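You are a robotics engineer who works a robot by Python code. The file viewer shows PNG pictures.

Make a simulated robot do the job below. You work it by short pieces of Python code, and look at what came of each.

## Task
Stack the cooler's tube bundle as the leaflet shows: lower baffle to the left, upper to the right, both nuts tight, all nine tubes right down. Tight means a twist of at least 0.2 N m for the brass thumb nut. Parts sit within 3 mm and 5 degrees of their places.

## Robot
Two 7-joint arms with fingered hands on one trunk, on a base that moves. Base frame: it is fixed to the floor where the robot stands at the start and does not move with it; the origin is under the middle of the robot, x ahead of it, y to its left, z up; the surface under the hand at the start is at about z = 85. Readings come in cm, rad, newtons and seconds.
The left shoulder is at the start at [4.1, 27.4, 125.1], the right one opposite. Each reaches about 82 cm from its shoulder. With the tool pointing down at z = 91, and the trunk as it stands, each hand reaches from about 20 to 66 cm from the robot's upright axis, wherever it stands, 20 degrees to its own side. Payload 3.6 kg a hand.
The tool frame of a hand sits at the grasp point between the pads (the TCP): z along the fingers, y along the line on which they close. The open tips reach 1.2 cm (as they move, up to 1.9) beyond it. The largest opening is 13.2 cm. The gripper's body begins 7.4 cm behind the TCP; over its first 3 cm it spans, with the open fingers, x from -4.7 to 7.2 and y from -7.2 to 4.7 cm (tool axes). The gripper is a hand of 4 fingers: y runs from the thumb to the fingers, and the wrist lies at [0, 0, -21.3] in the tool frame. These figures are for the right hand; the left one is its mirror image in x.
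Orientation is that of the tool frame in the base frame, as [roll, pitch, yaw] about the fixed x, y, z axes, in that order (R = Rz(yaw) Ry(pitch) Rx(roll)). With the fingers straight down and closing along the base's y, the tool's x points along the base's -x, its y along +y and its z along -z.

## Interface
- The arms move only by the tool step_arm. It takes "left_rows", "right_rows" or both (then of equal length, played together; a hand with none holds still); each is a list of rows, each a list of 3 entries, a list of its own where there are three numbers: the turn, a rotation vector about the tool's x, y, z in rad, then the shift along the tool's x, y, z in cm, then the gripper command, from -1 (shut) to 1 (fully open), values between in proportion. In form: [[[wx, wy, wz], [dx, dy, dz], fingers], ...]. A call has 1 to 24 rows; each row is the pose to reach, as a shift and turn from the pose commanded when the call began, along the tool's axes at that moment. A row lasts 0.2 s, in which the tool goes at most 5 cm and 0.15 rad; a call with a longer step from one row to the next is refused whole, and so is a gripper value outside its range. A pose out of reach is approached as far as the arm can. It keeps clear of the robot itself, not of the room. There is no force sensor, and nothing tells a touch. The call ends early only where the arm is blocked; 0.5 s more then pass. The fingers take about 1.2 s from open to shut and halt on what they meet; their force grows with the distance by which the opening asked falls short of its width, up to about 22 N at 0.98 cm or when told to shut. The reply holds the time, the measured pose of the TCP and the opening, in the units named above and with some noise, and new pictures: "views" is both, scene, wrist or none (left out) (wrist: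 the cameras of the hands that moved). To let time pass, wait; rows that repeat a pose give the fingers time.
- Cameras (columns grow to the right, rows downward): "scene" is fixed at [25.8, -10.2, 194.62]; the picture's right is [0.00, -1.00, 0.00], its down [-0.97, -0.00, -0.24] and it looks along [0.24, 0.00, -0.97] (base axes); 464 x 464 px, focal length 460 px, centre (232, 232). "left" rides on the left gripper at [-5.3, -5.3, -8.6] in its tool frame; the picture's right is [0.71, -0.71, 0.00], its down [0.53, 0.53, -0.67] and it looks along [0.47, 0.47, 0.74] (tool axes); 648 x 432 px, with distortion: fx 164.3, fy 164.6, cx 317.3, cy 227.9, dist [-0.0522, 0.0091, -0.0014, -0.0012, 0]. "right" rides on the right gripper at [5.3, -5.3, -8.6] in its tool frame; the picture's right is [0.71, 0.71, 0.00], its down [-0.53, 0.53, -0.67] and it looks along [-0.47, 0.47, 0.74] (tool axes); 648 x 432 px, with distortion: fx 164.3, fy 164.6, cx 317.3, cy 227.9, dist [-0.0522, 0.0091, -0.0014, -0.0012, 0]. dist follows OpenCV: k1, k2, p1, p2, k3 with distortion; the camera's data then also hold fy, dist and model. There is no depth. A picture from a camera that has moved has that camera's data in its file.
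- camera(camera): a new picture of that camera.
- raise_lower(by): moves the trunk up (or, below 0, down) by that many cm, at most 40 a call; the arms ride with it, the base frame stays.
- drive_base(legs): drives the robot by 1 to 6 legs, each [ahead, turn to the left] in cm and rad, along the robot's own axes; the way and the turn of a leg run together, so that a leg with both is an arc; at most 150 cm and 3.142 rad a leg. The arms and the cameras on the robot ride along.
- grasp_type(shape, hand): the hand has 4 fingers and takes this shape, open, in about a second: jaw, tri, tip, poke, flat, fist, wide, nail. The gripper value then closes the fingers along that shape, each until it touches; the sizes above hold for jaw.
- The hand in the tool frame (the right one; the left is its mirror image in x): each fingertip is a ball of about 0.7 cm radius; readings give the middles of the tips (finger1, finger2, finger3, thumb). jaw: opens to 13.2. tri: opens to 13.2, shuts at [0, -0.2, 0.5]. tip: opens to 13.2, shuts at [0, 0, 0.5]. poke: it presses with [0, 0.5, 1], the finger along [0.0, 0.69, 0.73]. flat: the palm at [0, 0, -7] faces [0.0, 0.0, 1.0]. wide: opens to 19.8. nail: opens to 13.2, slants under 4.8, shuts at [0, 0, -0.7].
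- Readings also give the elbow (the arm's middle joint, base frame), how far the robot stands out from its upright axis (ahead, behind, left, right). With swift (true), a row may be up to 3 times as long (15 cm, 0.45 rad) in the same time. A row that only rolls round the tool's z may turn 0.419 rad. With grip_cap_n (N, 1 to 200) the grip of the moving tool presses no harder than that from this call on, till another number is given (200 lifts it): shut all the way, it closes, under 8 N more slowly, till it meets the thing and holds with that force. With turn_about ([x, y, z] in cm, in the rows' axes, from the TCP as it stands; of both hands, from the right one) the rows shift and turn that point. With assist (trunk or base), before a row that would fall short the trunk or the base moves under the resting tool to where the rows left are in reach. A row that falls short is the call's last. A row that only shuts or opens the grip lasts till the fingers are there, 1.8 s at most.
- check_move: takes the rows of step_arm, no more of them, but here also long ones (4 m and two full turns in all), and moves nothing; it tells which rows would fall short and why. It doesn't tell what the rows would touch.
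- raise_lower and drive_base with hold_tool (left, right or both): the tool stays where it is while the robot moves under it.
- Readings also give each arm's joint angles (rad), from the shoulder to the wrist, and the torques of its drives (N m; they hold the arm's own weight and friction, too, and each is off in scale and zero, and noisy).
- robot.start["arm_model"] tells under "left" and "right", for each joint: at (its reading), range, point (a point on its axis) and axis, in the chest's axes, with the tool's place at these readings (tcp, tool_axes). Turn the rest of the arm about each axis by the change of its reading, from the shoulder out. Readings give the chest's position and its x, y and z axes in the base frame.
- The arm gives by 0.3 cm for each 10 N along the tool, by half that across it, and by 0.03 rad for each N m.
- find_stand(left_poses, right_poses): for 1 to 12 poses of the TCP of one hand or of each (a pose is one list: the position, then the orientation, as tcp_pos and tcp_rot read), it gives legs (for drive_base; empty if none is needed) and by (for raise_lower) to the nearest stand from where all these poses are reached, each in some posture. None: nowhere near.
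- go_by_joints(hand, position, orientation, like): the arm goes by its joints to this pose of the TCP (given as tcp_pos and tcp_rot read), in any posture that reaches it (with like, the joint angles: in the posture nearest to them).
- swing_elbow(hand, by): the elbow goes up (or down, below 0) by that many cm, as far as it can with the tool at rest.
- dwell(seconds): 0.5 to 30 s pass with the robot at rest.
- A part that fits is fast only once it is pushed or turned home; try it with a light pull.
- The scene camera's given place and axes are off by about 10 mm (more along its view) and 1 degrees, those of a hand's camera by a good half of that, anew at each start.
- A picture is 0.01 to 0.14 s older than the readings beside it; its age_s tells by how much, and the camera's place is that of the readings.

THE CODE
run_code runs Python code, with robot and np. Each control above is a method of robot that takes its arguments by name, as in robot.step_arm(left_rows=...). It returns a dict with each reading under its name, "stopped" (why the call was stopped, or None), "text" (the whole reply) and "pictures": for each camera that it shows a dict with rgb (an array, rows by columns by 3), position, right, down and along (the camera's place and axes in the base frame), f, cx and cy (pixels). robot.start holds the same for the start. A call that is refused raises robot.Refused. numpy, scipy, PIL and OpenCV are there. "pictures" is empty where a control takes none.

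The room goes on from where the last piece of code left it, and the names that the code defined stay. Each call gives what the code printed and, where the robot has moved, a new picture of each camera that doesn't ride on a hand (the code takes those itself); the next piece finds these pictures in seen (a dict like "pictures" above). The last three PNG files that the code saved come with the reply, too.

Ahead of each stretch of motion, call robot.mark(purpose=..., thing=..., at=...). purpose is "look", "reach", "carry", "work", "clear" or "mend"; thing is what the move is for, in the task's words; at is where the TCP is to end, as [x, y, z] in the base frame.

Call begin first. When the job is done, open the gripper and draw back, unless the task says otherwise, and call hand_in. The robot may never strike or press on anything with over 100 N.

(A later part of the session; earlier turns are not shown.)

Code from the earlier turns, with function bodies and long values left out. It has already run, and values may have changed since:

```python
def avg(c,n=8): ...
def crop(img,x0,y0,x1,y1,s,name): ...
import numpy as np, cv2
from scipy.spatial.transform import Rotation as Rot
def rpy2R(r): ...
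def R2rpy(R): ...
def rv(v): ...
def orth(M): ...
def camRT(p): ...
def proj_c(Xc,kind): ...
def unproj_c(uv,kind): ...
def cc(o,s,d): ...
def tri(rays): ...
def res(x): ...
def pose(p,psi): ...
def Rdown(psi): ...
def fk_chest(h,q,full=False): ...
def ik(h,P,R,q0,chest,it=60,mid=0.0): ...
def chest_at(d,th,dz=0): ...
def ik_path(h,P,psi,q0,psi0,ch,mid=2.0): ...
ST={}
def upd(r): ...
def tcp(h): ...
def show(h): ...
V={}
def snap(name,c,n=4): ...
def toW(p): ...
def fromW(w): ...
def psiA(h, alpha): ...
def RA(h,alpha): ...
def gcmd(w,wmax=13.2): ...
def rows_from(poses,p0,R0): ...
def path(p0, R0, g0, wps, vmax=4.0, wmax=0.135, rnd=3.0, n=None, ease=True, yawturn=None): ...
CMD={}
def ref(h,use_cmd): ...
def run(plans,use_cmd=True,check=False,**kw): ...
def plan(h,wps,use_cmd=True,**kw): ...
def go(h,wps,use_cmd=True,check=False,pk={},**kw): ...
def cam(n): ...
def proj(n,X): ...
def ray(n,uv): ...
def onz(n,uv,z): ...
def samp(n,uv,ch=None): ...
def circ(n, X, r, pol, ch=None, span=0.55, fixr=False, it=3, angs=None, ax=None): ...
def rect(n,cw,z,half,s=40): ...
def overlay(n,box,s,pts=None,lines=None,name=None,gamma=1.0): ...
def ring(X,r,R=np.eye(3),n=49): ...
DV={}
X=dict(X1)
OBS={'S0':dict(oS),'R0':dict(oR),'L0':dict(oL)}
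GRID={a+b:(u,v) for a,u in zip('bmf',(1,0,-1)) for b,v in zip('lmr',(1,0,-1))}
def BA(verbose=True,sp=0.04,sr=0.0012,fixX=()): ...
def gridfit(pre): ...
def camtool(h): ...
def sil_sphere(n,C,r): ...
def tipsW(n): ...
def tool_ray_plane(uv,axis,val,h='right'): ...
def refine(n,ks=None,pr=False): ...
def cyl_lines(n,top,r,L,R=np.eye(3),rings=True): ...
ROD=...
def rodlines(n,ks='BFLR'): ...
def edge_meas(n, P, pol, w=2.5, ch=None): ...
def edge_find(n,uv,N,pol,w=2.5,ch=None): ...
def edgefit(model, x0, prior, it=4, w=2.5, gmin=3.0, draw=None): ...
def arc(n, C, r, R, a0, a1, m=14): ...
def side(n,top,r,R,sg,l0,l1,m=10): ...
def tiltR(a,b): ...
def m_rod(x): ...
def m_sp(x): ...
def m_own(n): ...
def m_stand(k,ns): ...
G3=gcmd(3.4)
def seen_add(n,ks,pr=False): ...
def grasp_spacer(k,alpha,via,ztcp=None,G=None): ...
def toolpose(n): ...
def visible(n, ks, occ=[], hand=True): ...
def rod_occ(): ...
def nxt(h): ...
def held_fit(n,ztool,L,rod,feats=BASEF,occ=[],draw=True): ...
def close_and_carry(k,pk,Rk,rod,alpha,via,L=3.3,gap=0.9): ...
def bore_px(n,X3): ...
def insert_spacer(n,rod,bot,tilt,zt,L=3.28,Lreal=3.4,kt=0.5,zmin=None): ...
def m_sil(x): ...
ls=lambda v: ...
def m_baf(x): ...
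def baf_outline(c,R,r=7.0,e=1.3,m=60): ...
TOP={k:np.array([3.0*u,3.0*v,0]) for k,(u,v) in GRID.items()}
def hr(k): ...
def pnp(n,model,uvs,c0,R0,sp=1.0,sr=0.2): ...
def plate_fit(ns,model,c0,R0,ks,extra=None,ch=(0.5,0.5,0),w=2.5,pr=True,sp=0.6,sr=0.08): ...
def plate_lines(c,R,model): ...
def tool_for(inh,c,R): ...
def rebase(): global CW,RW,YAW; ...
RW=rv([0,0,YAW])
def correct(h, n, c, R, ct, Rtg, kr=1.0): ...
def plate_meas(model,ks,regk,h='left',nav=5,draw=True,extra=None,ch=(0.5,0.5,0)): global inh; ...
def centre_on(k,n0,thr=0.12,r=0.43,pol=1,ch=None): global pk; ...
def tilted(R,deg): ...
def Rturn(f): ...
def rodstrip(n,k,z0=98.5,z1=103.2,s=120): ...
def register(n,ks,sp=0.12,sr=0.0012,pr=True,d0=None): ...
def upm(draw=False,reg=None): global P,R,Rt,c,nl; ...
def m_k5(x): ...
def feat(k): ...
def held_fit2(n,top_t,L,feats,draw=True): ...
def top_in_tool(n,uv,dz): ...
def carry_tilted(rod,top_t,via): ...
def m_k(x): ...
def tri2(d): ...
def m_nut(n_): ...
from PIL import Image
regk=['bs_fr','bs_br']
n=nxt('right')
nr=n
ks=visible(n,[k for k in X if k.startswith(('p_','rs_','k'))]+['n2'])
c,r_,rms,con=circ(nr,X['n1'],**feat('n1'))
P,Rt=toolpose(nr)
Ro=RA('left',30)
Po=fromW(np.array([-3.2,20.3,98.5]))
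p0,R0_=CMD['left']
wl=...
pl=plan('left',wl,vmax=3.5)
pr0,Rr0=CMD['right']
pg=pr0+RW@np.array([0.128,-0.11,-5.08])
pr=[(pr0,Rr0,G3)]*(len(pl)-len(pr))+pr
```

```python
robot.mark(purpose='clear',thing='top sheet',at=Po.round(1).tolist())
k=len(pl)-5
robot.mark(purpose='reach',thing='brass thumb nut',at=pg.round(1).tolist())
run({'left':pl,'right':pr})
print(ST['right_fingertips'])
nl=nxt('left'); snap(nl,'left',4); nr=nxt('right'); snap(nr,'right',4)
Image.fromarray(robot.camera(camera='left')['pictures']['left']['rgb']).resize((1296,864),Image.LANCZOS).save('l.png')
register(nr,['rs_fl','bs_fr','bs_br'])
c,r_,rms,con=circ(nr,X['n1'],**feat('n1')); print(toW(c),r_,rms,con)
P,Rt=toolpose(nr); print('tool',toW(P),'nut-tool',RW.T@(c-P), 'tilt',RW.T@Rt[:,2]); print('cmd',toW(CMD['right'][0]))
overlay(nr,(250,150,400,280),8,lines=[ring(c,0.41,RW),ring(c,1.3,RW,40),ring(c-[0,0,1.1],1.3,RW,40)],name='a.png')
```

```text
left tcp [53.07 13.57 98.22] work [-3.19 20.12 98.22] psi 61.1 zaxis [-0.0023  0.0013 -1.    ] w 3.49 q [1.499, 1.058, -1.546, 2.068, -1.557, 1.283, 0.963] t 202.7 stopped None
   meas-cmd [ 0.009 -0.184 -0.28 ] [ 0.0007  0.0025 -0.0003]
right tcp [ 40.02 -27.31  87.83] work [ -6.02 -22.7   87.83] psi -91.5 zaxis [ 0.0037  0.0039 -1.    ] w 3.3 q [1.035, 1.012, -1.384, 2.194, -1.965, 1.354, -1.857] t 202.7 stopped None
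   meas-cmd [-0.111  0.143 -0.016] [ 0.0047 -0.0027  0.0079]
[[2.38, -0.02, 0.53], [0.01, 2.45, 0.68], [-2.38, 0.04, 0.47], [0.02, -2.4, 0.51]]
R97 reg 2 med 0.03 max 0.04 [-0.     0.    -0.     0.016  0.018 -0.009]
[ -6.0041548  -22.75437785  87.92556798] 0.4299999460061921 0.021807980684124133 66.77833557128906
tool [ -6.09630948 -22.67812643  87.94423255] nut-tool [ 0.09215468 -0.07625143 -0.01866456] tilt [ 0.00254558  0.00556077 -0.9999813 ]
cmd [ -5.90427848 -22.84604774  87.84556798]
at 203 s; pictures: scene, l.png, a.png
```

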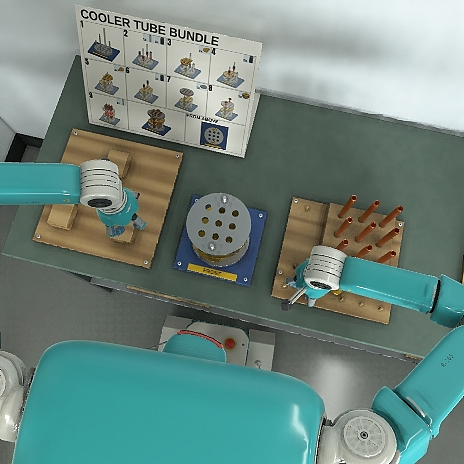

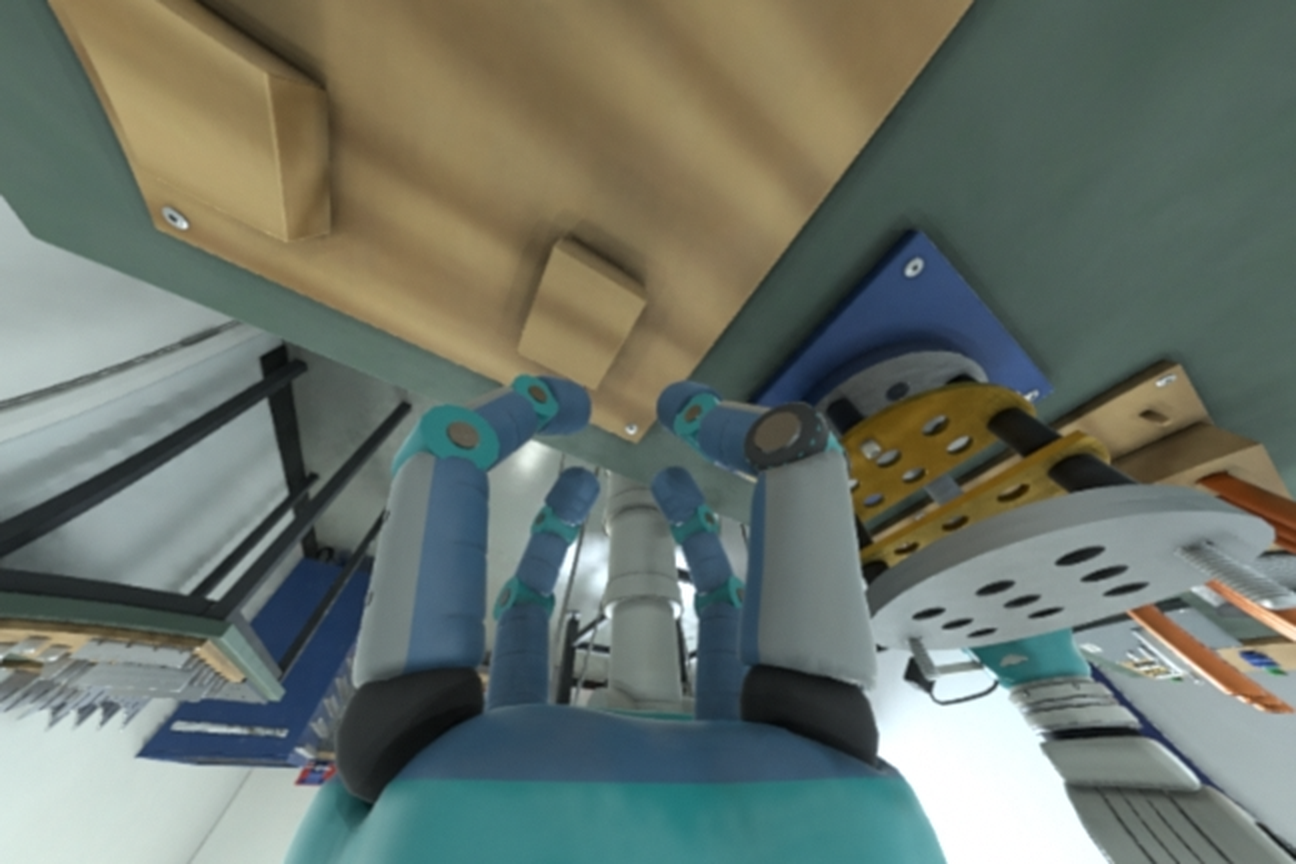

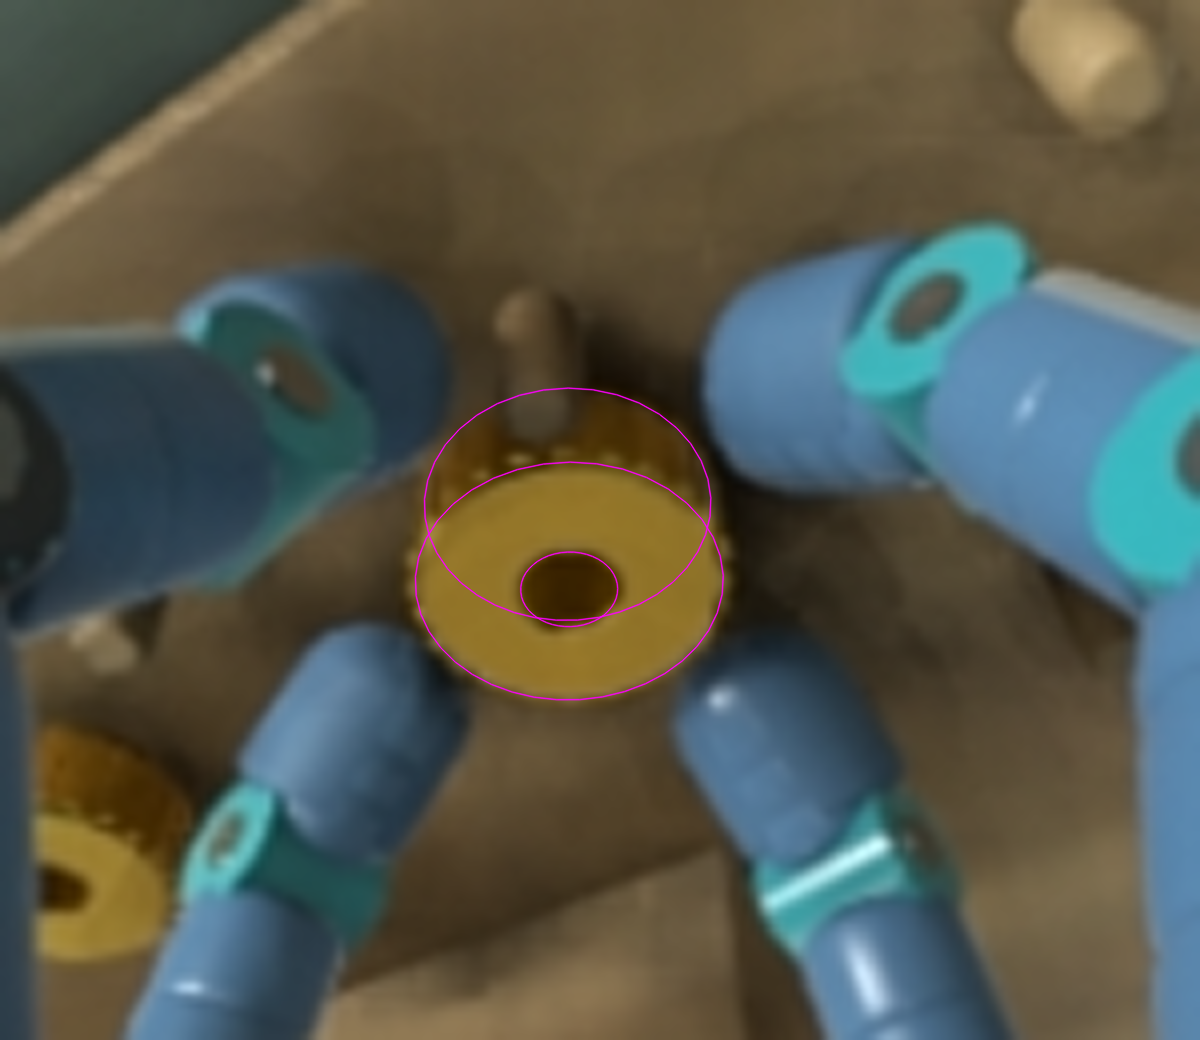

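```python
p0,R0_=CMD['right']
pg2=p0+RW@np.array([0.06,-0.05,-0.05])
run({'right':[(pg2,R0_,G3),(pg2,R0_,-1.0),(pg2,R0_,-1.0),(pg2,R0_,-1.0)]},grip_cap_n=12)
print(ST['right_fingertips'],ST['right_joint torques'])
nr=nxt('right'); snap(nr,'right',4)
register(nr,['rs_fl','bs_fr','bs_br'])
c,r_,rms,con=circ(nr,X['n1'],**feat('n1')); print(toW(c),r_,rms,con)
P,Rt=toolpose(nr); print('tool',toW(P),'nut-tool',RW.T@(c-P), 'tilt',RW.T@Rt[:,2]); print('cmd',toW(CMD['right'][0]))
overlay(nr,(250,150,400,280),8,lines=[ring(c,0.41,RW),ring(c,1.3,RW,40),ring(c-[0,0,1.1],1.3,RW,40)],name='a.png')
```

```text
right tcp [ 40.21 -27.5   87.79] work [ -5.79 -22.84  87.79] psi -91.6 zaxis [ 0.0037  0.0039 -1.    ] w 2.15 q [1.035, 1.014, -1.386, 2.19, -1.965, 1.353, -1.862] t 204.1 stopped None
   meas-cmd [ 0.059  0.054 -0.006] [ 0.0047 -0.0027  0.0059]
[[1.69, 0.0, 0.5], [0.01, 1.6, 0.54], [-1.58, -0.03, 0.49], [0.0, -1.72, 0.48]] [10.03, 4.28, 4.96, 1.5, 0.04, -0.05, 0.01]
R98 reg 2 med 0.09 max 0.15 [ 0.    -0.    -0.    -0.064  0.043  0.016]
[ -5.89417919 -22.76547861  87.92556798] 0.4543425737505642 0.010012722599579879 53.555145263671875
tool [ -5.96400444 -22.77386909  87.81373314] nut-tool [0.06982525 0.00839047 0.11183484] tilt [ 0.00113429  0.00711883 -0.99997402]
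cmd [ -5.84427848 -22.89604774  87.79556798]
at 204 s; pictures: scene, a.png
```

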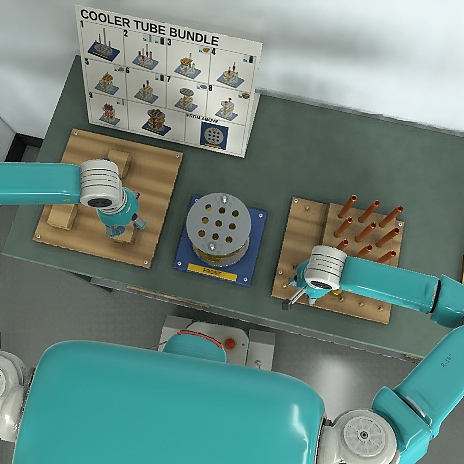

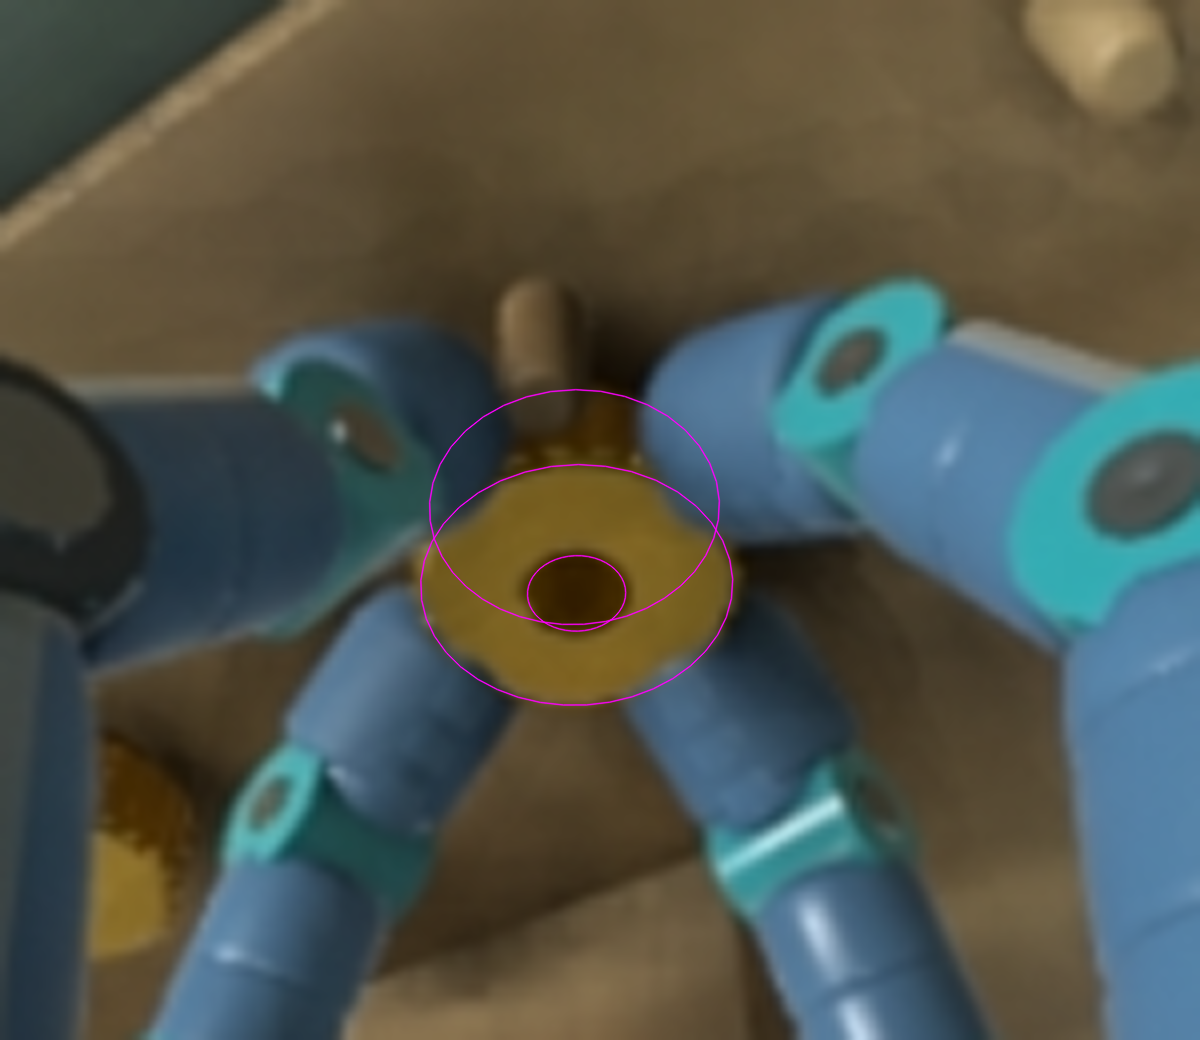

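```python
inn=(Rt.T@(c-P),Rt.T@RW)   # nut top centre and axes in the tool
p0,R0_=CMD['right']
A0=205
Rh=RA('right',A0); Ph=fromW(np.array([-5.4,0,104.75]))-Rh@inn[0]
wps=[(p0+[0,0,1.0],R0_,-1.0),(p0+[0,0,4.0],R0_,-1.0),(fromW(np.array([-6,-18,105.0])),RA('right',170),-1.0),(fromW(np.array([-5.6,-7,106.8])),RA('right',195),-1.0),(Ph+[0,0,1.5],Rh,-1.0),(Ph,Rh,-1.0,2)]
pl=plan('right',wps,vmax=3.8); print(len(pl))
run({'right':pl},check=True)
# the whole stroke
rows=[[[0,0,0],[0,0,0],-1]]
for a in (205,120,30,-60,-100):
    r=robot.find_stand(right_poses=[list(Ph)+list(Rot.from_matrix(RA('right',a)).as_euler('xyz'))]); print(a,r['text'][:100])
```

```text
14
every row is in reach
right fingertips at the last pose, as now bent (base frame): [[44.5, -4.5, 104.3], [46.8, -4.1, 104.3], [47.3, -6.3, 104.3], [45.0, -6.8, 104.3]]
205 legs: []
by: 0.0
120 legs: []
by: 0.0
30 legs: []
by: 0.0
-60 legs: []
by: 0.0
-100 legs: []
by: 0.0
at 204 s; pictures: scene
```

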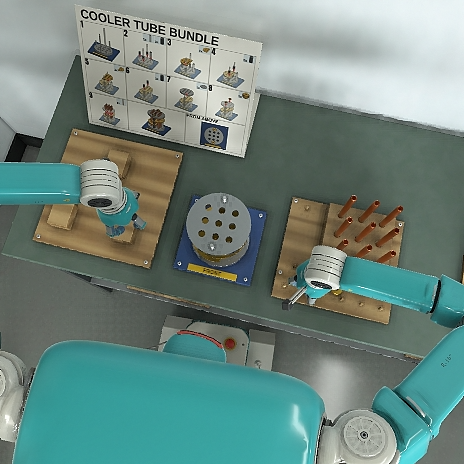

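```python
robot.mark(purpose='carry',thing='brass thumb nut',at=Ph.round(1).tolist())
run({'right':pl})
print(ST['right_fingertips'],ST['right_joint torques'])
print(ST["right joints allow a turn about the tool's z of"])
nl=nxt('left'); snap(nl,'left',4); nr=nxt('right'); snap(nr,'right',4)
Image.fromarray(robot.camera(camera='right')['pictures']['right']['rgb']).resize((1296,864),Image.LANCZOS).save('r.png')
Image.fromarray(robot.camera(camera='left')['pictures']['left']['rgb'][250:432,400:648]).resize((1240,910),Image.LANCZOS).save('l.png')
```

```text
right tcp [ 45.95  -5.34 104.81] work [ -5.55   0.05 104.81] psi -33.7 zaxis [ 0.0003  0.0077 -1.    ] w 2.15 q [1.552, 0.407, -1.232, 1.794, -1.559, 1.6, -2.604] t 207.2 stopped None
   meas-cmd [-0.119  0.112  0.172] [0.0076 0.0015 0.0036]
[[1.69, 0.0, 0.5], [0.01, 1.6, 0.54], [-1.58, -0.03, 0.49], [0.0, -1.72, 0.48]] [12.4, 3.71, 5.52, 0.25, -0.02, -0.09, 0.05]
[5.585, -0.349]
at 207 s; pictures: scene, r.png, l.png
```

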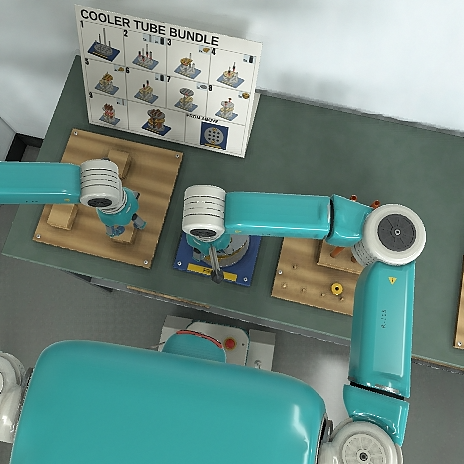

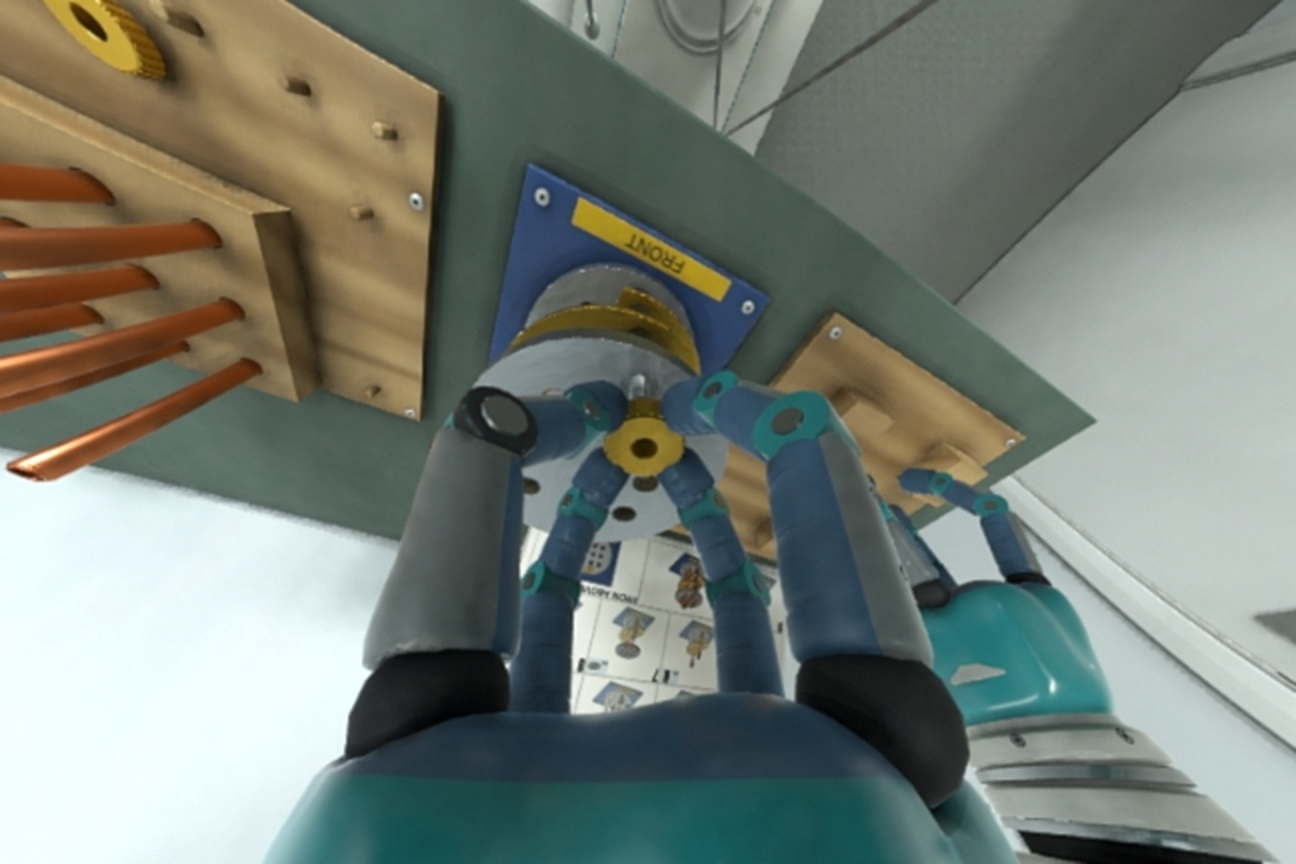

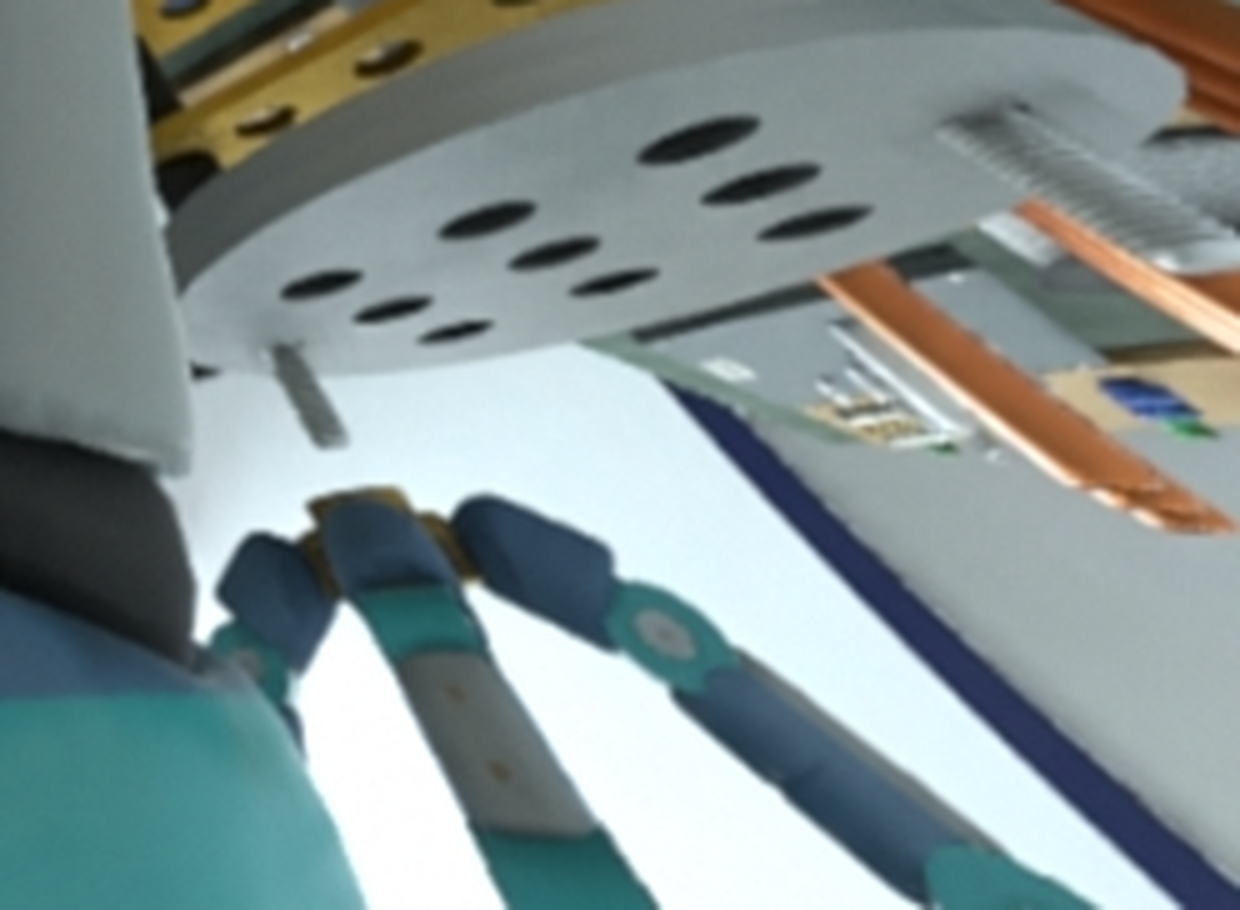

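```python
import cv2
print(V[nl].keys())
def upright(n,C,wid,hei,s=100,lines=(),name='b.png',gamma=1.0):
    # resample the view on the upright plane through C that faces the camera; s px per cm
    R,t=cam(n); d=C-t; d[2]=0; d/=np.linalg.norm(d); e=np.array([d[1],-d[0],0]); z=np.array([0,0,1.])
    xs=(np.arange(int(wid*s))-wid*s/2)/s; zs=-(np.arange(int(hei*s))-hei*s/2)/s
    G=C+xs[None,:,None]*e+zs[:,None,None]*z
    uv=proj(n,G.reshape(-1,3)).reshape(len(zs),len(xs),2).astype(np.float32)
    img=np.asarray(V[n]['rgb'] if 'rgb' in V[n] else V[n]['img'],np.float32)
    im=cv2.remap(img,uv[...,0],uv[...,1],cv2.INTER_CUBIC)
    im=np.ascontiguousarray((255*(np.clip(im,0,255)/255)**gamma).astype(np.uint8))
    for L in lines:
        L=np.asarray(L); D=L-t; k=((C-t)@d)/(D@d); Q=t+D*k[:,None]-C
        pts=np.c_[Q@e*s+wid*s/2,-(Q@z)*s+hei*s/2]
        cv2.polylines(im,[np.round(pts*16).astype(np.int32)],False,(255,0,255),1,cv2.LINE_AA,4)
    if name: Image.fromarray(im).save(name)
    return im
LREG=['ts_'+k for k in GRID]+['bs_bl','ls_fr']
register(nl,LREG); print(list(OBS[nl]))
ks=['bs_fl','bs_fr','rs_fl','rs_bl','ls_fr','ts_br','ts_mr']
register(nr,ks); print(list(OBS[nr]))
P,Rt=toolpose(nr); c=P+Rt@inn[0]; print('nut top by in-hand',toW(c).round(3),'tool',toW(P).round(3), 'axis',(RW.T@Rt@inn[1][:,2]).round(4))
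c2,r_,rms,con=circ(nr,c,**feat('n1')); print(toW(c2).round(3),r_,rms)
Rn_=Rt@inn[1]
def nutlines(c,R): return [ring(c,0.41,R),ring(c,1.33,R,40),ring(c-R[:,2]*1.0,1.33,R,40),ring(c-R[:,2]*1.0,0.8,R,40),ring(c-R[:,2]*1.55,0.8,R,40)]
rodl=[ring(fromW(np.array([-5.4,0,z])),r,RW) for z,r in ((100.58,0.4),(102.35,0.4),(102.62,0.28))]
upright(nl,fromW(np.array([-5.4,0,103])),8,7,130,lines=nutlines(c2,Rn_)+rodl,gamma=0.7)
overlay(nr,(270,160,375,260),10,lines=nutlines(c2,Rn_)+rodl,name='a.png')
```

```text
dict_keys(['position', 'right', 'down', 'along', 'f', 'cx', 'cy', 'fy', 'dist', 'model', 'age_s', 'rgb', 'kind', 'tcp', 'tips'])
L99 reg 10 med 0.15 max 0.44 [-0.001 -0.001 -0.     0.126 -0.025  0.017]
['ts_bl', 'ts_bm', 'ts_br', 'ts_ml', 'ts_mm', 'ts_fl', 'ts_fm', 'ts_fr', 'bs_bl', 'ls_fr']
R100 reg 6 med 0.11 max 0.44 [ 0.     0.    -0.    -0.105 -0.032 -0.064]
['bs_fl', 'bs_fr', 'rs_fl', 'rs_bl', 'ls_fr', 'ts_br']
nut top by in-hand [ -5.505   0.077 104.882] tool [ -5.535   0.013 104.77 ] axis [-0.004  -0.0022  1.    ]
[ -5.504   0.087 104.882] 0.4425617130895827 0.0061024383009149015
at 207 s; pictures: b.png, a.png
```

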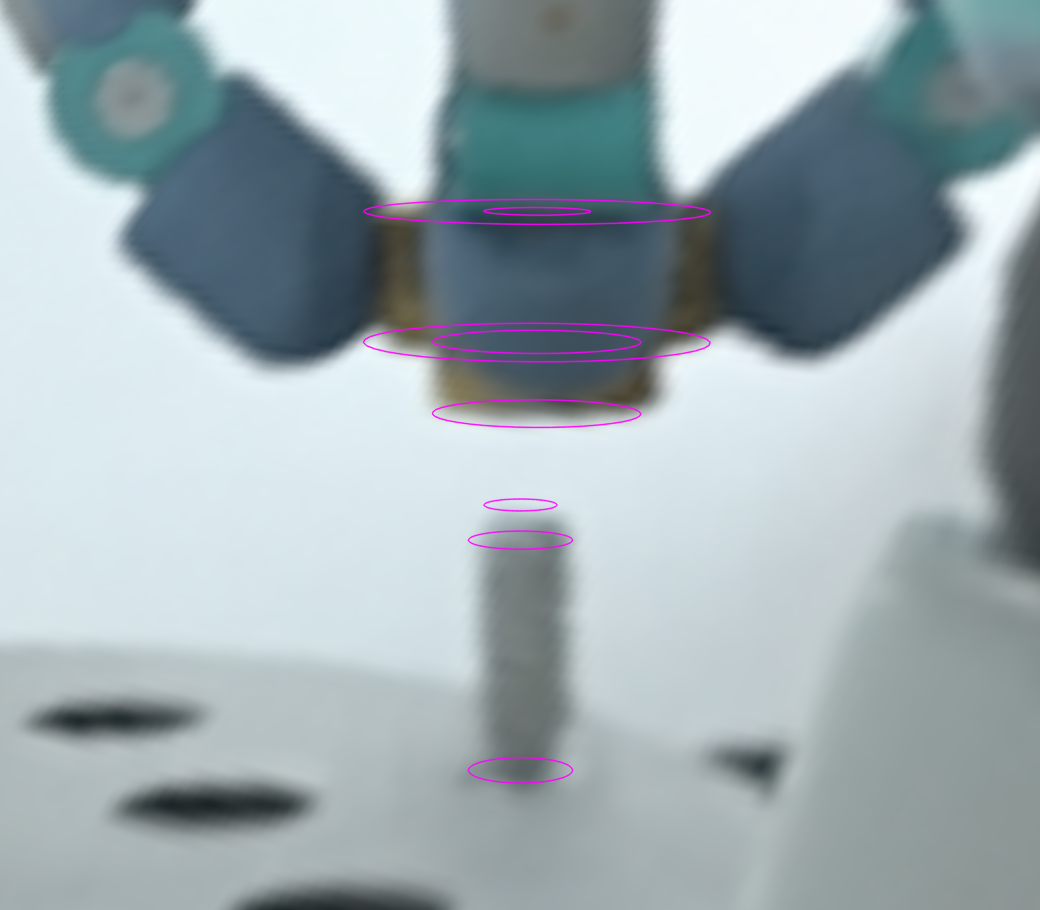

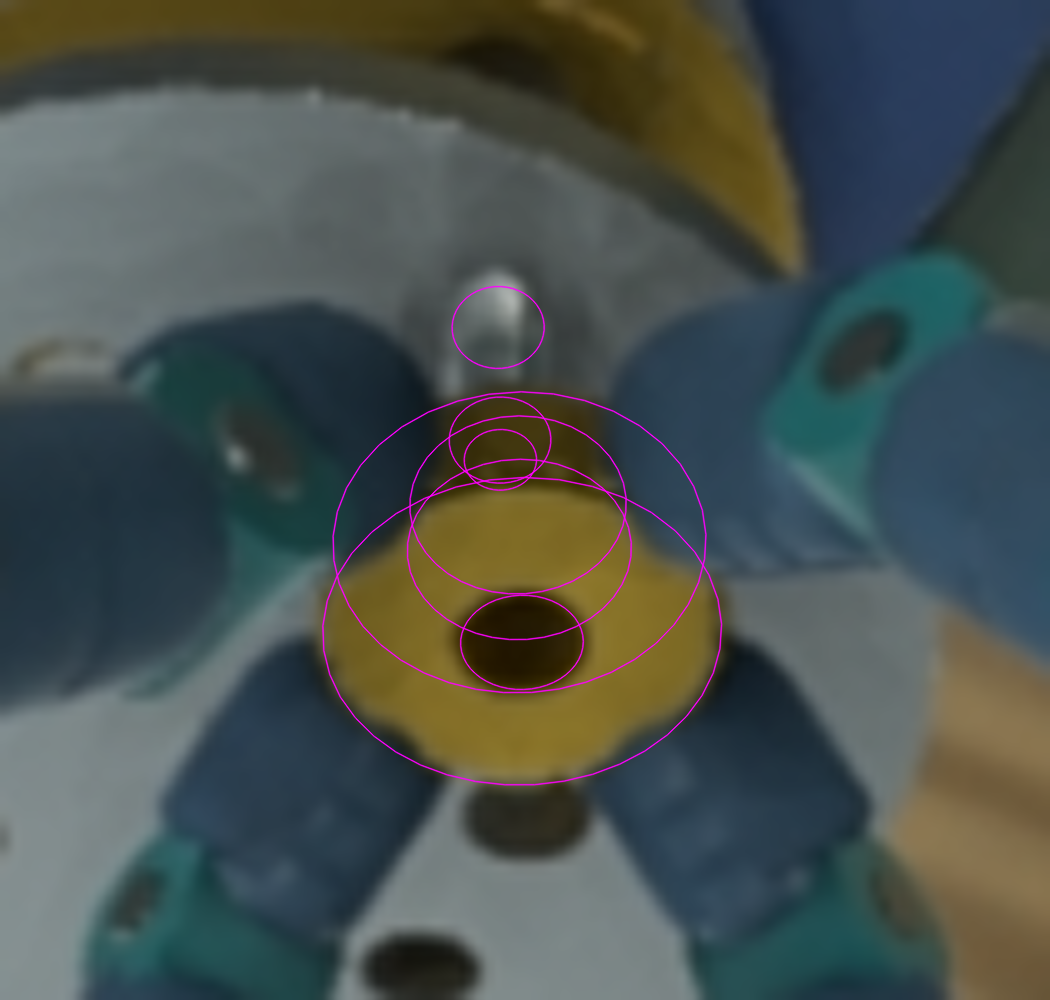

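```python
def nut_own(h='right',ks=None,draw=True,zt=None):
    global nr,nl
    nr=nxt('right'); snap(nr,'right',4)
    kk=visible(nr,[k for k in X if k.startswith(('bs_','rs_','ls_','ts_'))]) if ks is None else ks
    register(nr,kk)
    P,Rt=toolpose(nr); c=P+Rt@inn[0]
    if zt is not None: c=np.r_[c[:2],zt]
    c2,r_,rms,con=circ(nr,c,**feat('n1'))
    print('nut top',toW(c2).round(3),'tool',toW(P).round(3),'toolz',(RW.T@Rt[:,2]).round(4),'slip',(RW.T@(c2-c)).round(3),'r %.3f rms %.3f'%(r_,rms))
    return c2,Rt@inn[1]
def side_view(rod,c=None,R=None,name='b.png',z=102.5):
    global nl
    nl=nxt('left'); snap(nl,'left',4); DV[nl]=DV[NL0].copy()
    for k in ('position','right','down','along'): V[nl][k]=V[NL0][k]
    u=ROD[rod][0]
    L=[ring(fromW(np.array([u,0,z_])),r,RW) for z_,r in ((100.58,0.4),(102.5,0.3))]
    if c is not None: L+=nutlines(c,R)
    return upright(nl,fromW(np.array([u,0,z])),7,6,130,lines=L,gamma=0.7,name=name)
def nutlines(c,R): return [ring(c,1.33,R,40),ring(c-R[:,2]*1.5,0.87,R,40)]
NL0=nl
p0,R0_=CMD['right']
p=p0+RW@np.array([0.125,-0.085,-0.68]); 
Rr=rv(0.7*Rot.from_matrix(RA('right',A0)@Rt.T).as_rotvec()*[1,1,0])@R0_
run({'right':[(p+[0,0,0.3],Rr,-1.0),(p,Rr,-1.0)]})
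c,R=nut_own(ks=ks); side_view('F',c,R);
```

```text
right tcp [ 46.16  -5.52 104.03] work [ -5.3   -0.08 104.03] psi -33.6 zaxis [-0.0042 -0.0027 -1.    ] w 2.15 q [1.545, 0.401, -1.244, 1.789, -1.569, 1.597, -2.608] t 207.9 stopped None
   meas-cmd [0.003 0.073 0.072] [0.0012 0.0044 0.0056]
R101 reg 7 med 0.13 max 1.31 [ 0.001 -0.    -0.    -0.086 -0.15  -0.059]
nut top [ -5.374  -0.003 104.2  ] tool [ -5.405  -0.076 104.088] toolz [-0.0002 -0.0032 -1.    ] slip [0.002 0.009 0.   ] r 0.443 rms 0.007
at 208 s; pictures: scene, b.png
```

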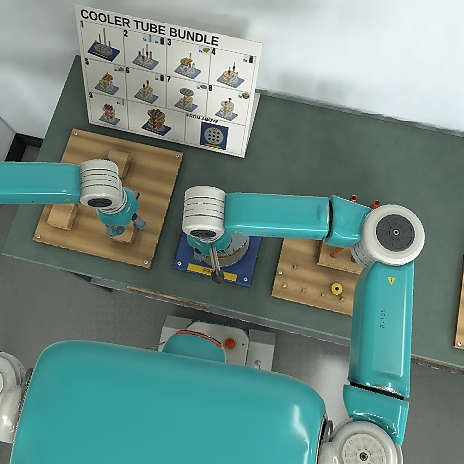

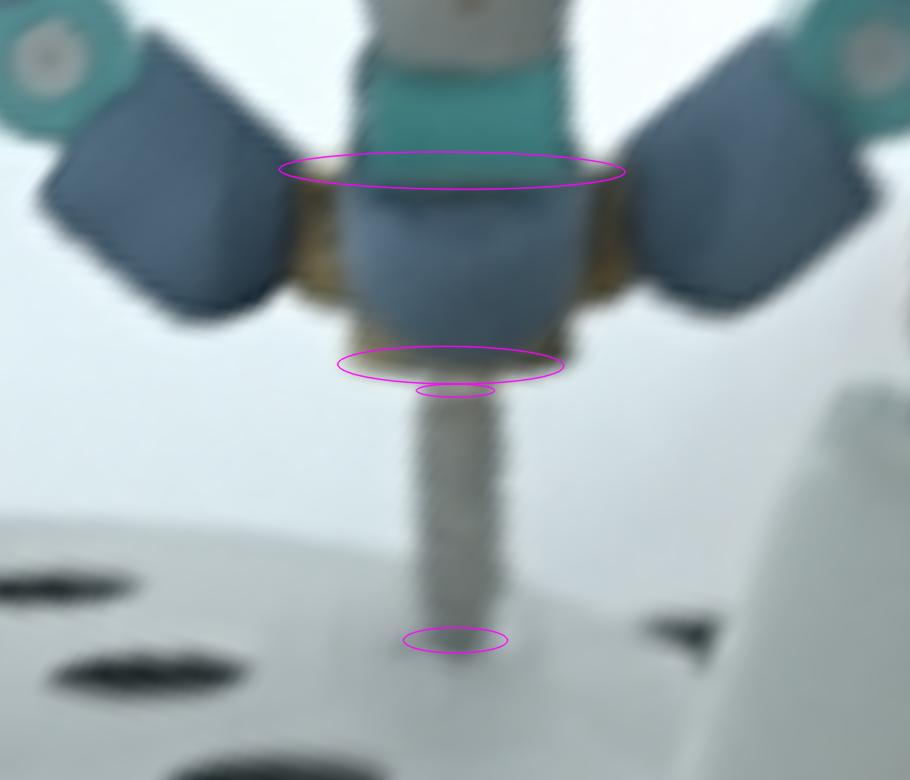

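```python
p0,R0_=CMD['right']
p=p0+RW@np.array([-0.01,0.0,-0.5])
run({'right':[(p0+(p-p0)*0.55,R0_,-1.0),(p,R0_,-1.0)]})
c,R=nut_own(ks=ks[:-1]); side_view('F',c,R);
print(ST['right_fingertips'],ST['right_joint torques'])
```

```text
right tcp [ 46.1   -5.46 103.6 ] work [ -5.37  -0.03 103.6 ] psi -33.7 zaxis [-0.0014 -0.0022 -1.    ] w 2.15 q [1.536, 0.4, -1.253, 1.789, -1.58, 1.59, -2.608] t 208.8 stopped None
   meas-cmd [-0.06   0.117  0.142] [0.0024 0.0019 0.0036]
R103 reg 6 med 0.11 max 0.63 [-0.     0.001  0.    -0.102 -0.041 -0.075]
nut top [ -5.389   0.067 103.68 ] tool [ -5.421  -0.01  103.569] toolz [-0.0012 -0.0041 -1.    ] slip [0.003 0.012 0.   ] r 0.444 rms 0.007
[[1.69, 0.0, 0.5], [0.01, 1.6, 0.54], [-1.58, -0.03, 0.49], [0.0, -1.72, 0.48]] [12.39, 4.02, 5.84, 0.27, 0.06, -0.07, 0.05]
at 209 s; pictures: scene, b.png
```

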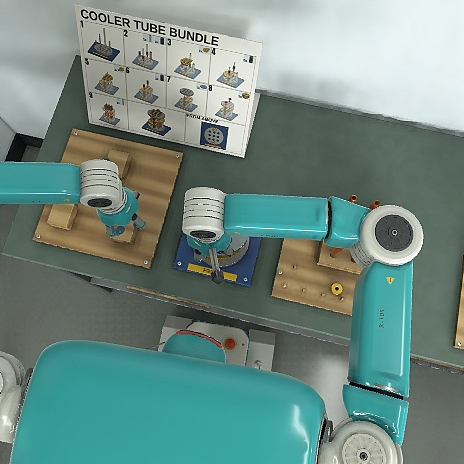

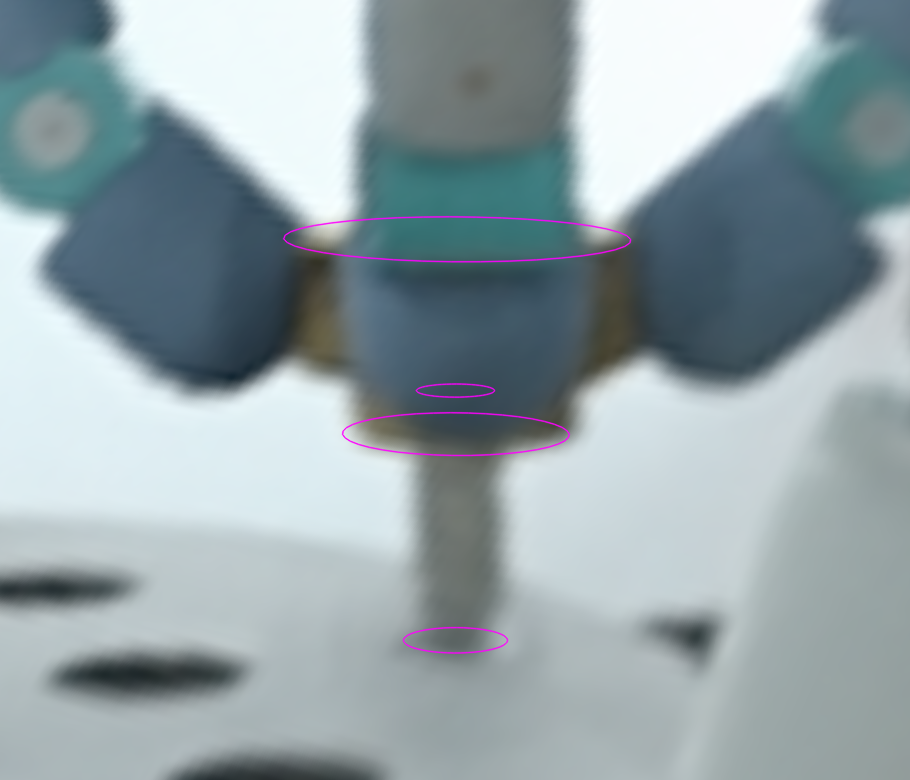

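```python
p0,R0_=CMD['right']
p=p0+RW@np.array([0,-0.03,-0.3])
run({'right':[(p,R0_,-1.0)]})
c,R=nut_own(ks=ks[:-1]); side_view('F',c,R);
print(ST['right_fingertips'],ST['right_joint torques'])
```

```text
right tcp [ 46.01  -5.55 103.34] work [ -5.44  -0.14 103.34] psi -33.7 zaxis [-0.0009 -0.0013 -1.    ] w 2.14 q [1.534, 0.4, -1.255, 1.792, -1.583, 1.588, -2.604] t 209.2 stopped None
   meas-cmd [-0.125  0.038  0.182] [0.0034 0.0015 0.0036]
R105 reg 6 med 0.12 max 0.61 [-0.001  0.     0.    -0.076 -0.108 -0.019]
nut top [ -5.398   0.044 103.507] tool [ -5.447  -0.033 103.396] toolz [-0.0009 -0.0039 -1.    ] slip [0.019 0.012 0.   ] r 0.447 rms 0.011
[[1.69, 0.0, 0.5], [0.01, 1.6, 0.54], [-1.58, -0.03, 0.49], [0.0, -1.72, 0.48]] [11.81, 3.57, 5.33, 0.63, 0.31, -0.01, 0.06]
at 209 s; pictures: scene, b.png
```

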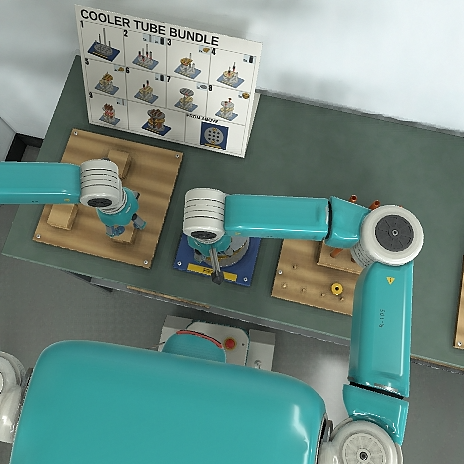

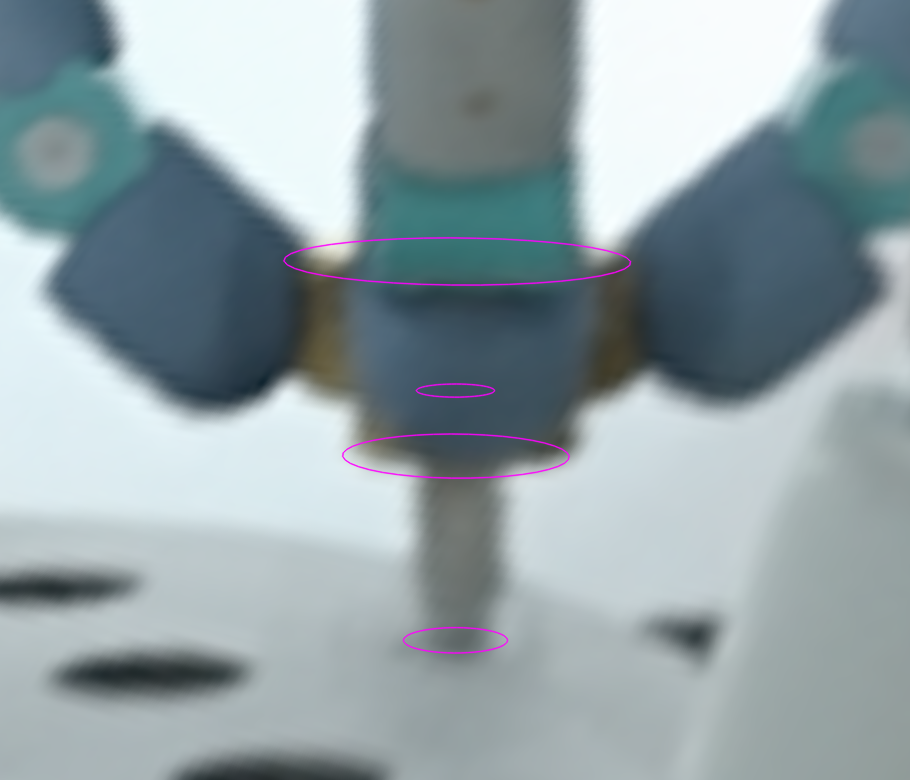

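```python
def Rz(a): return Rot.from_rotvec([0,0,a]).as_matrix()
def turn(th,e=(0,0),dz=0.0,step=0.15,g=-1.0,h='right',**kw):
    p0,R0=CMD[h]; n=int(np.ceil(abs(th)/step-1e-6)); e=np.r_[e[:2],0.]
    pl=[(p0+R0@((np.eye(3)-Rz(th*i/n))@e+[0,0,dz*i/n]),R0@Rz(th*i/n),g) for i in range(1,n+1)]
    return run({h:pl},**kw)
print(inn[0])
c0=c.copy()
robot.mark(purpose='work',thing='brass thumb nut',at=CMD['right'][0].round(1).tolist())
turn(np.pi,inn[0],0.06,step=0.148)
c,R=nut_own(); side_view('F',c,R);
print(ST['right_fingertips'],ST['right_joint torques'])
Image.fromarray(V[nr]['rgb'].astype(np.uint8)).resize((1296,864),Image.LANCZOS).save('r.png')
```

```text
[-0.00603857  0.07029371 -0.111693  ]
right tcp [ 46.07  -5.39 103.18] work [ -5.42   0.03 103.18] psi 146.2 zaxis [-0.0017 -0.0044 -1.    ] w 2.18 q [1.517, 0.389, -1.234, 1.785, -1.597, 1.614, 0.538] t 214.1 stopped None
   meas-cmd [-0.165  0.08   0.082] [0.0002 0.0016 0.0022]
R107 reg 9 med 0.18 max 0.32 [-0.001 -0.001 -0.     0.071 -0.017 -0.044]
nut top [ -5.418  -0.008 103.414] tool [ -5.412   0.063 103.302] toolz [ 0.0006 -0.0039 -1.    ] slip [ 0.024 -0.008  0.   ] r 0.431 rms 0.013
[[1.69, 0.0, 0.5], [0.01, 1.6, 0.54], [-1.58, -0.03, 0.49], [0.0, -1.72, 0.48]] [12.43, 3.97, 5.6, 0.01, 0.04, -0.04, -0.04]
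at 214 s; pictures: scene, b.png, r.png
```

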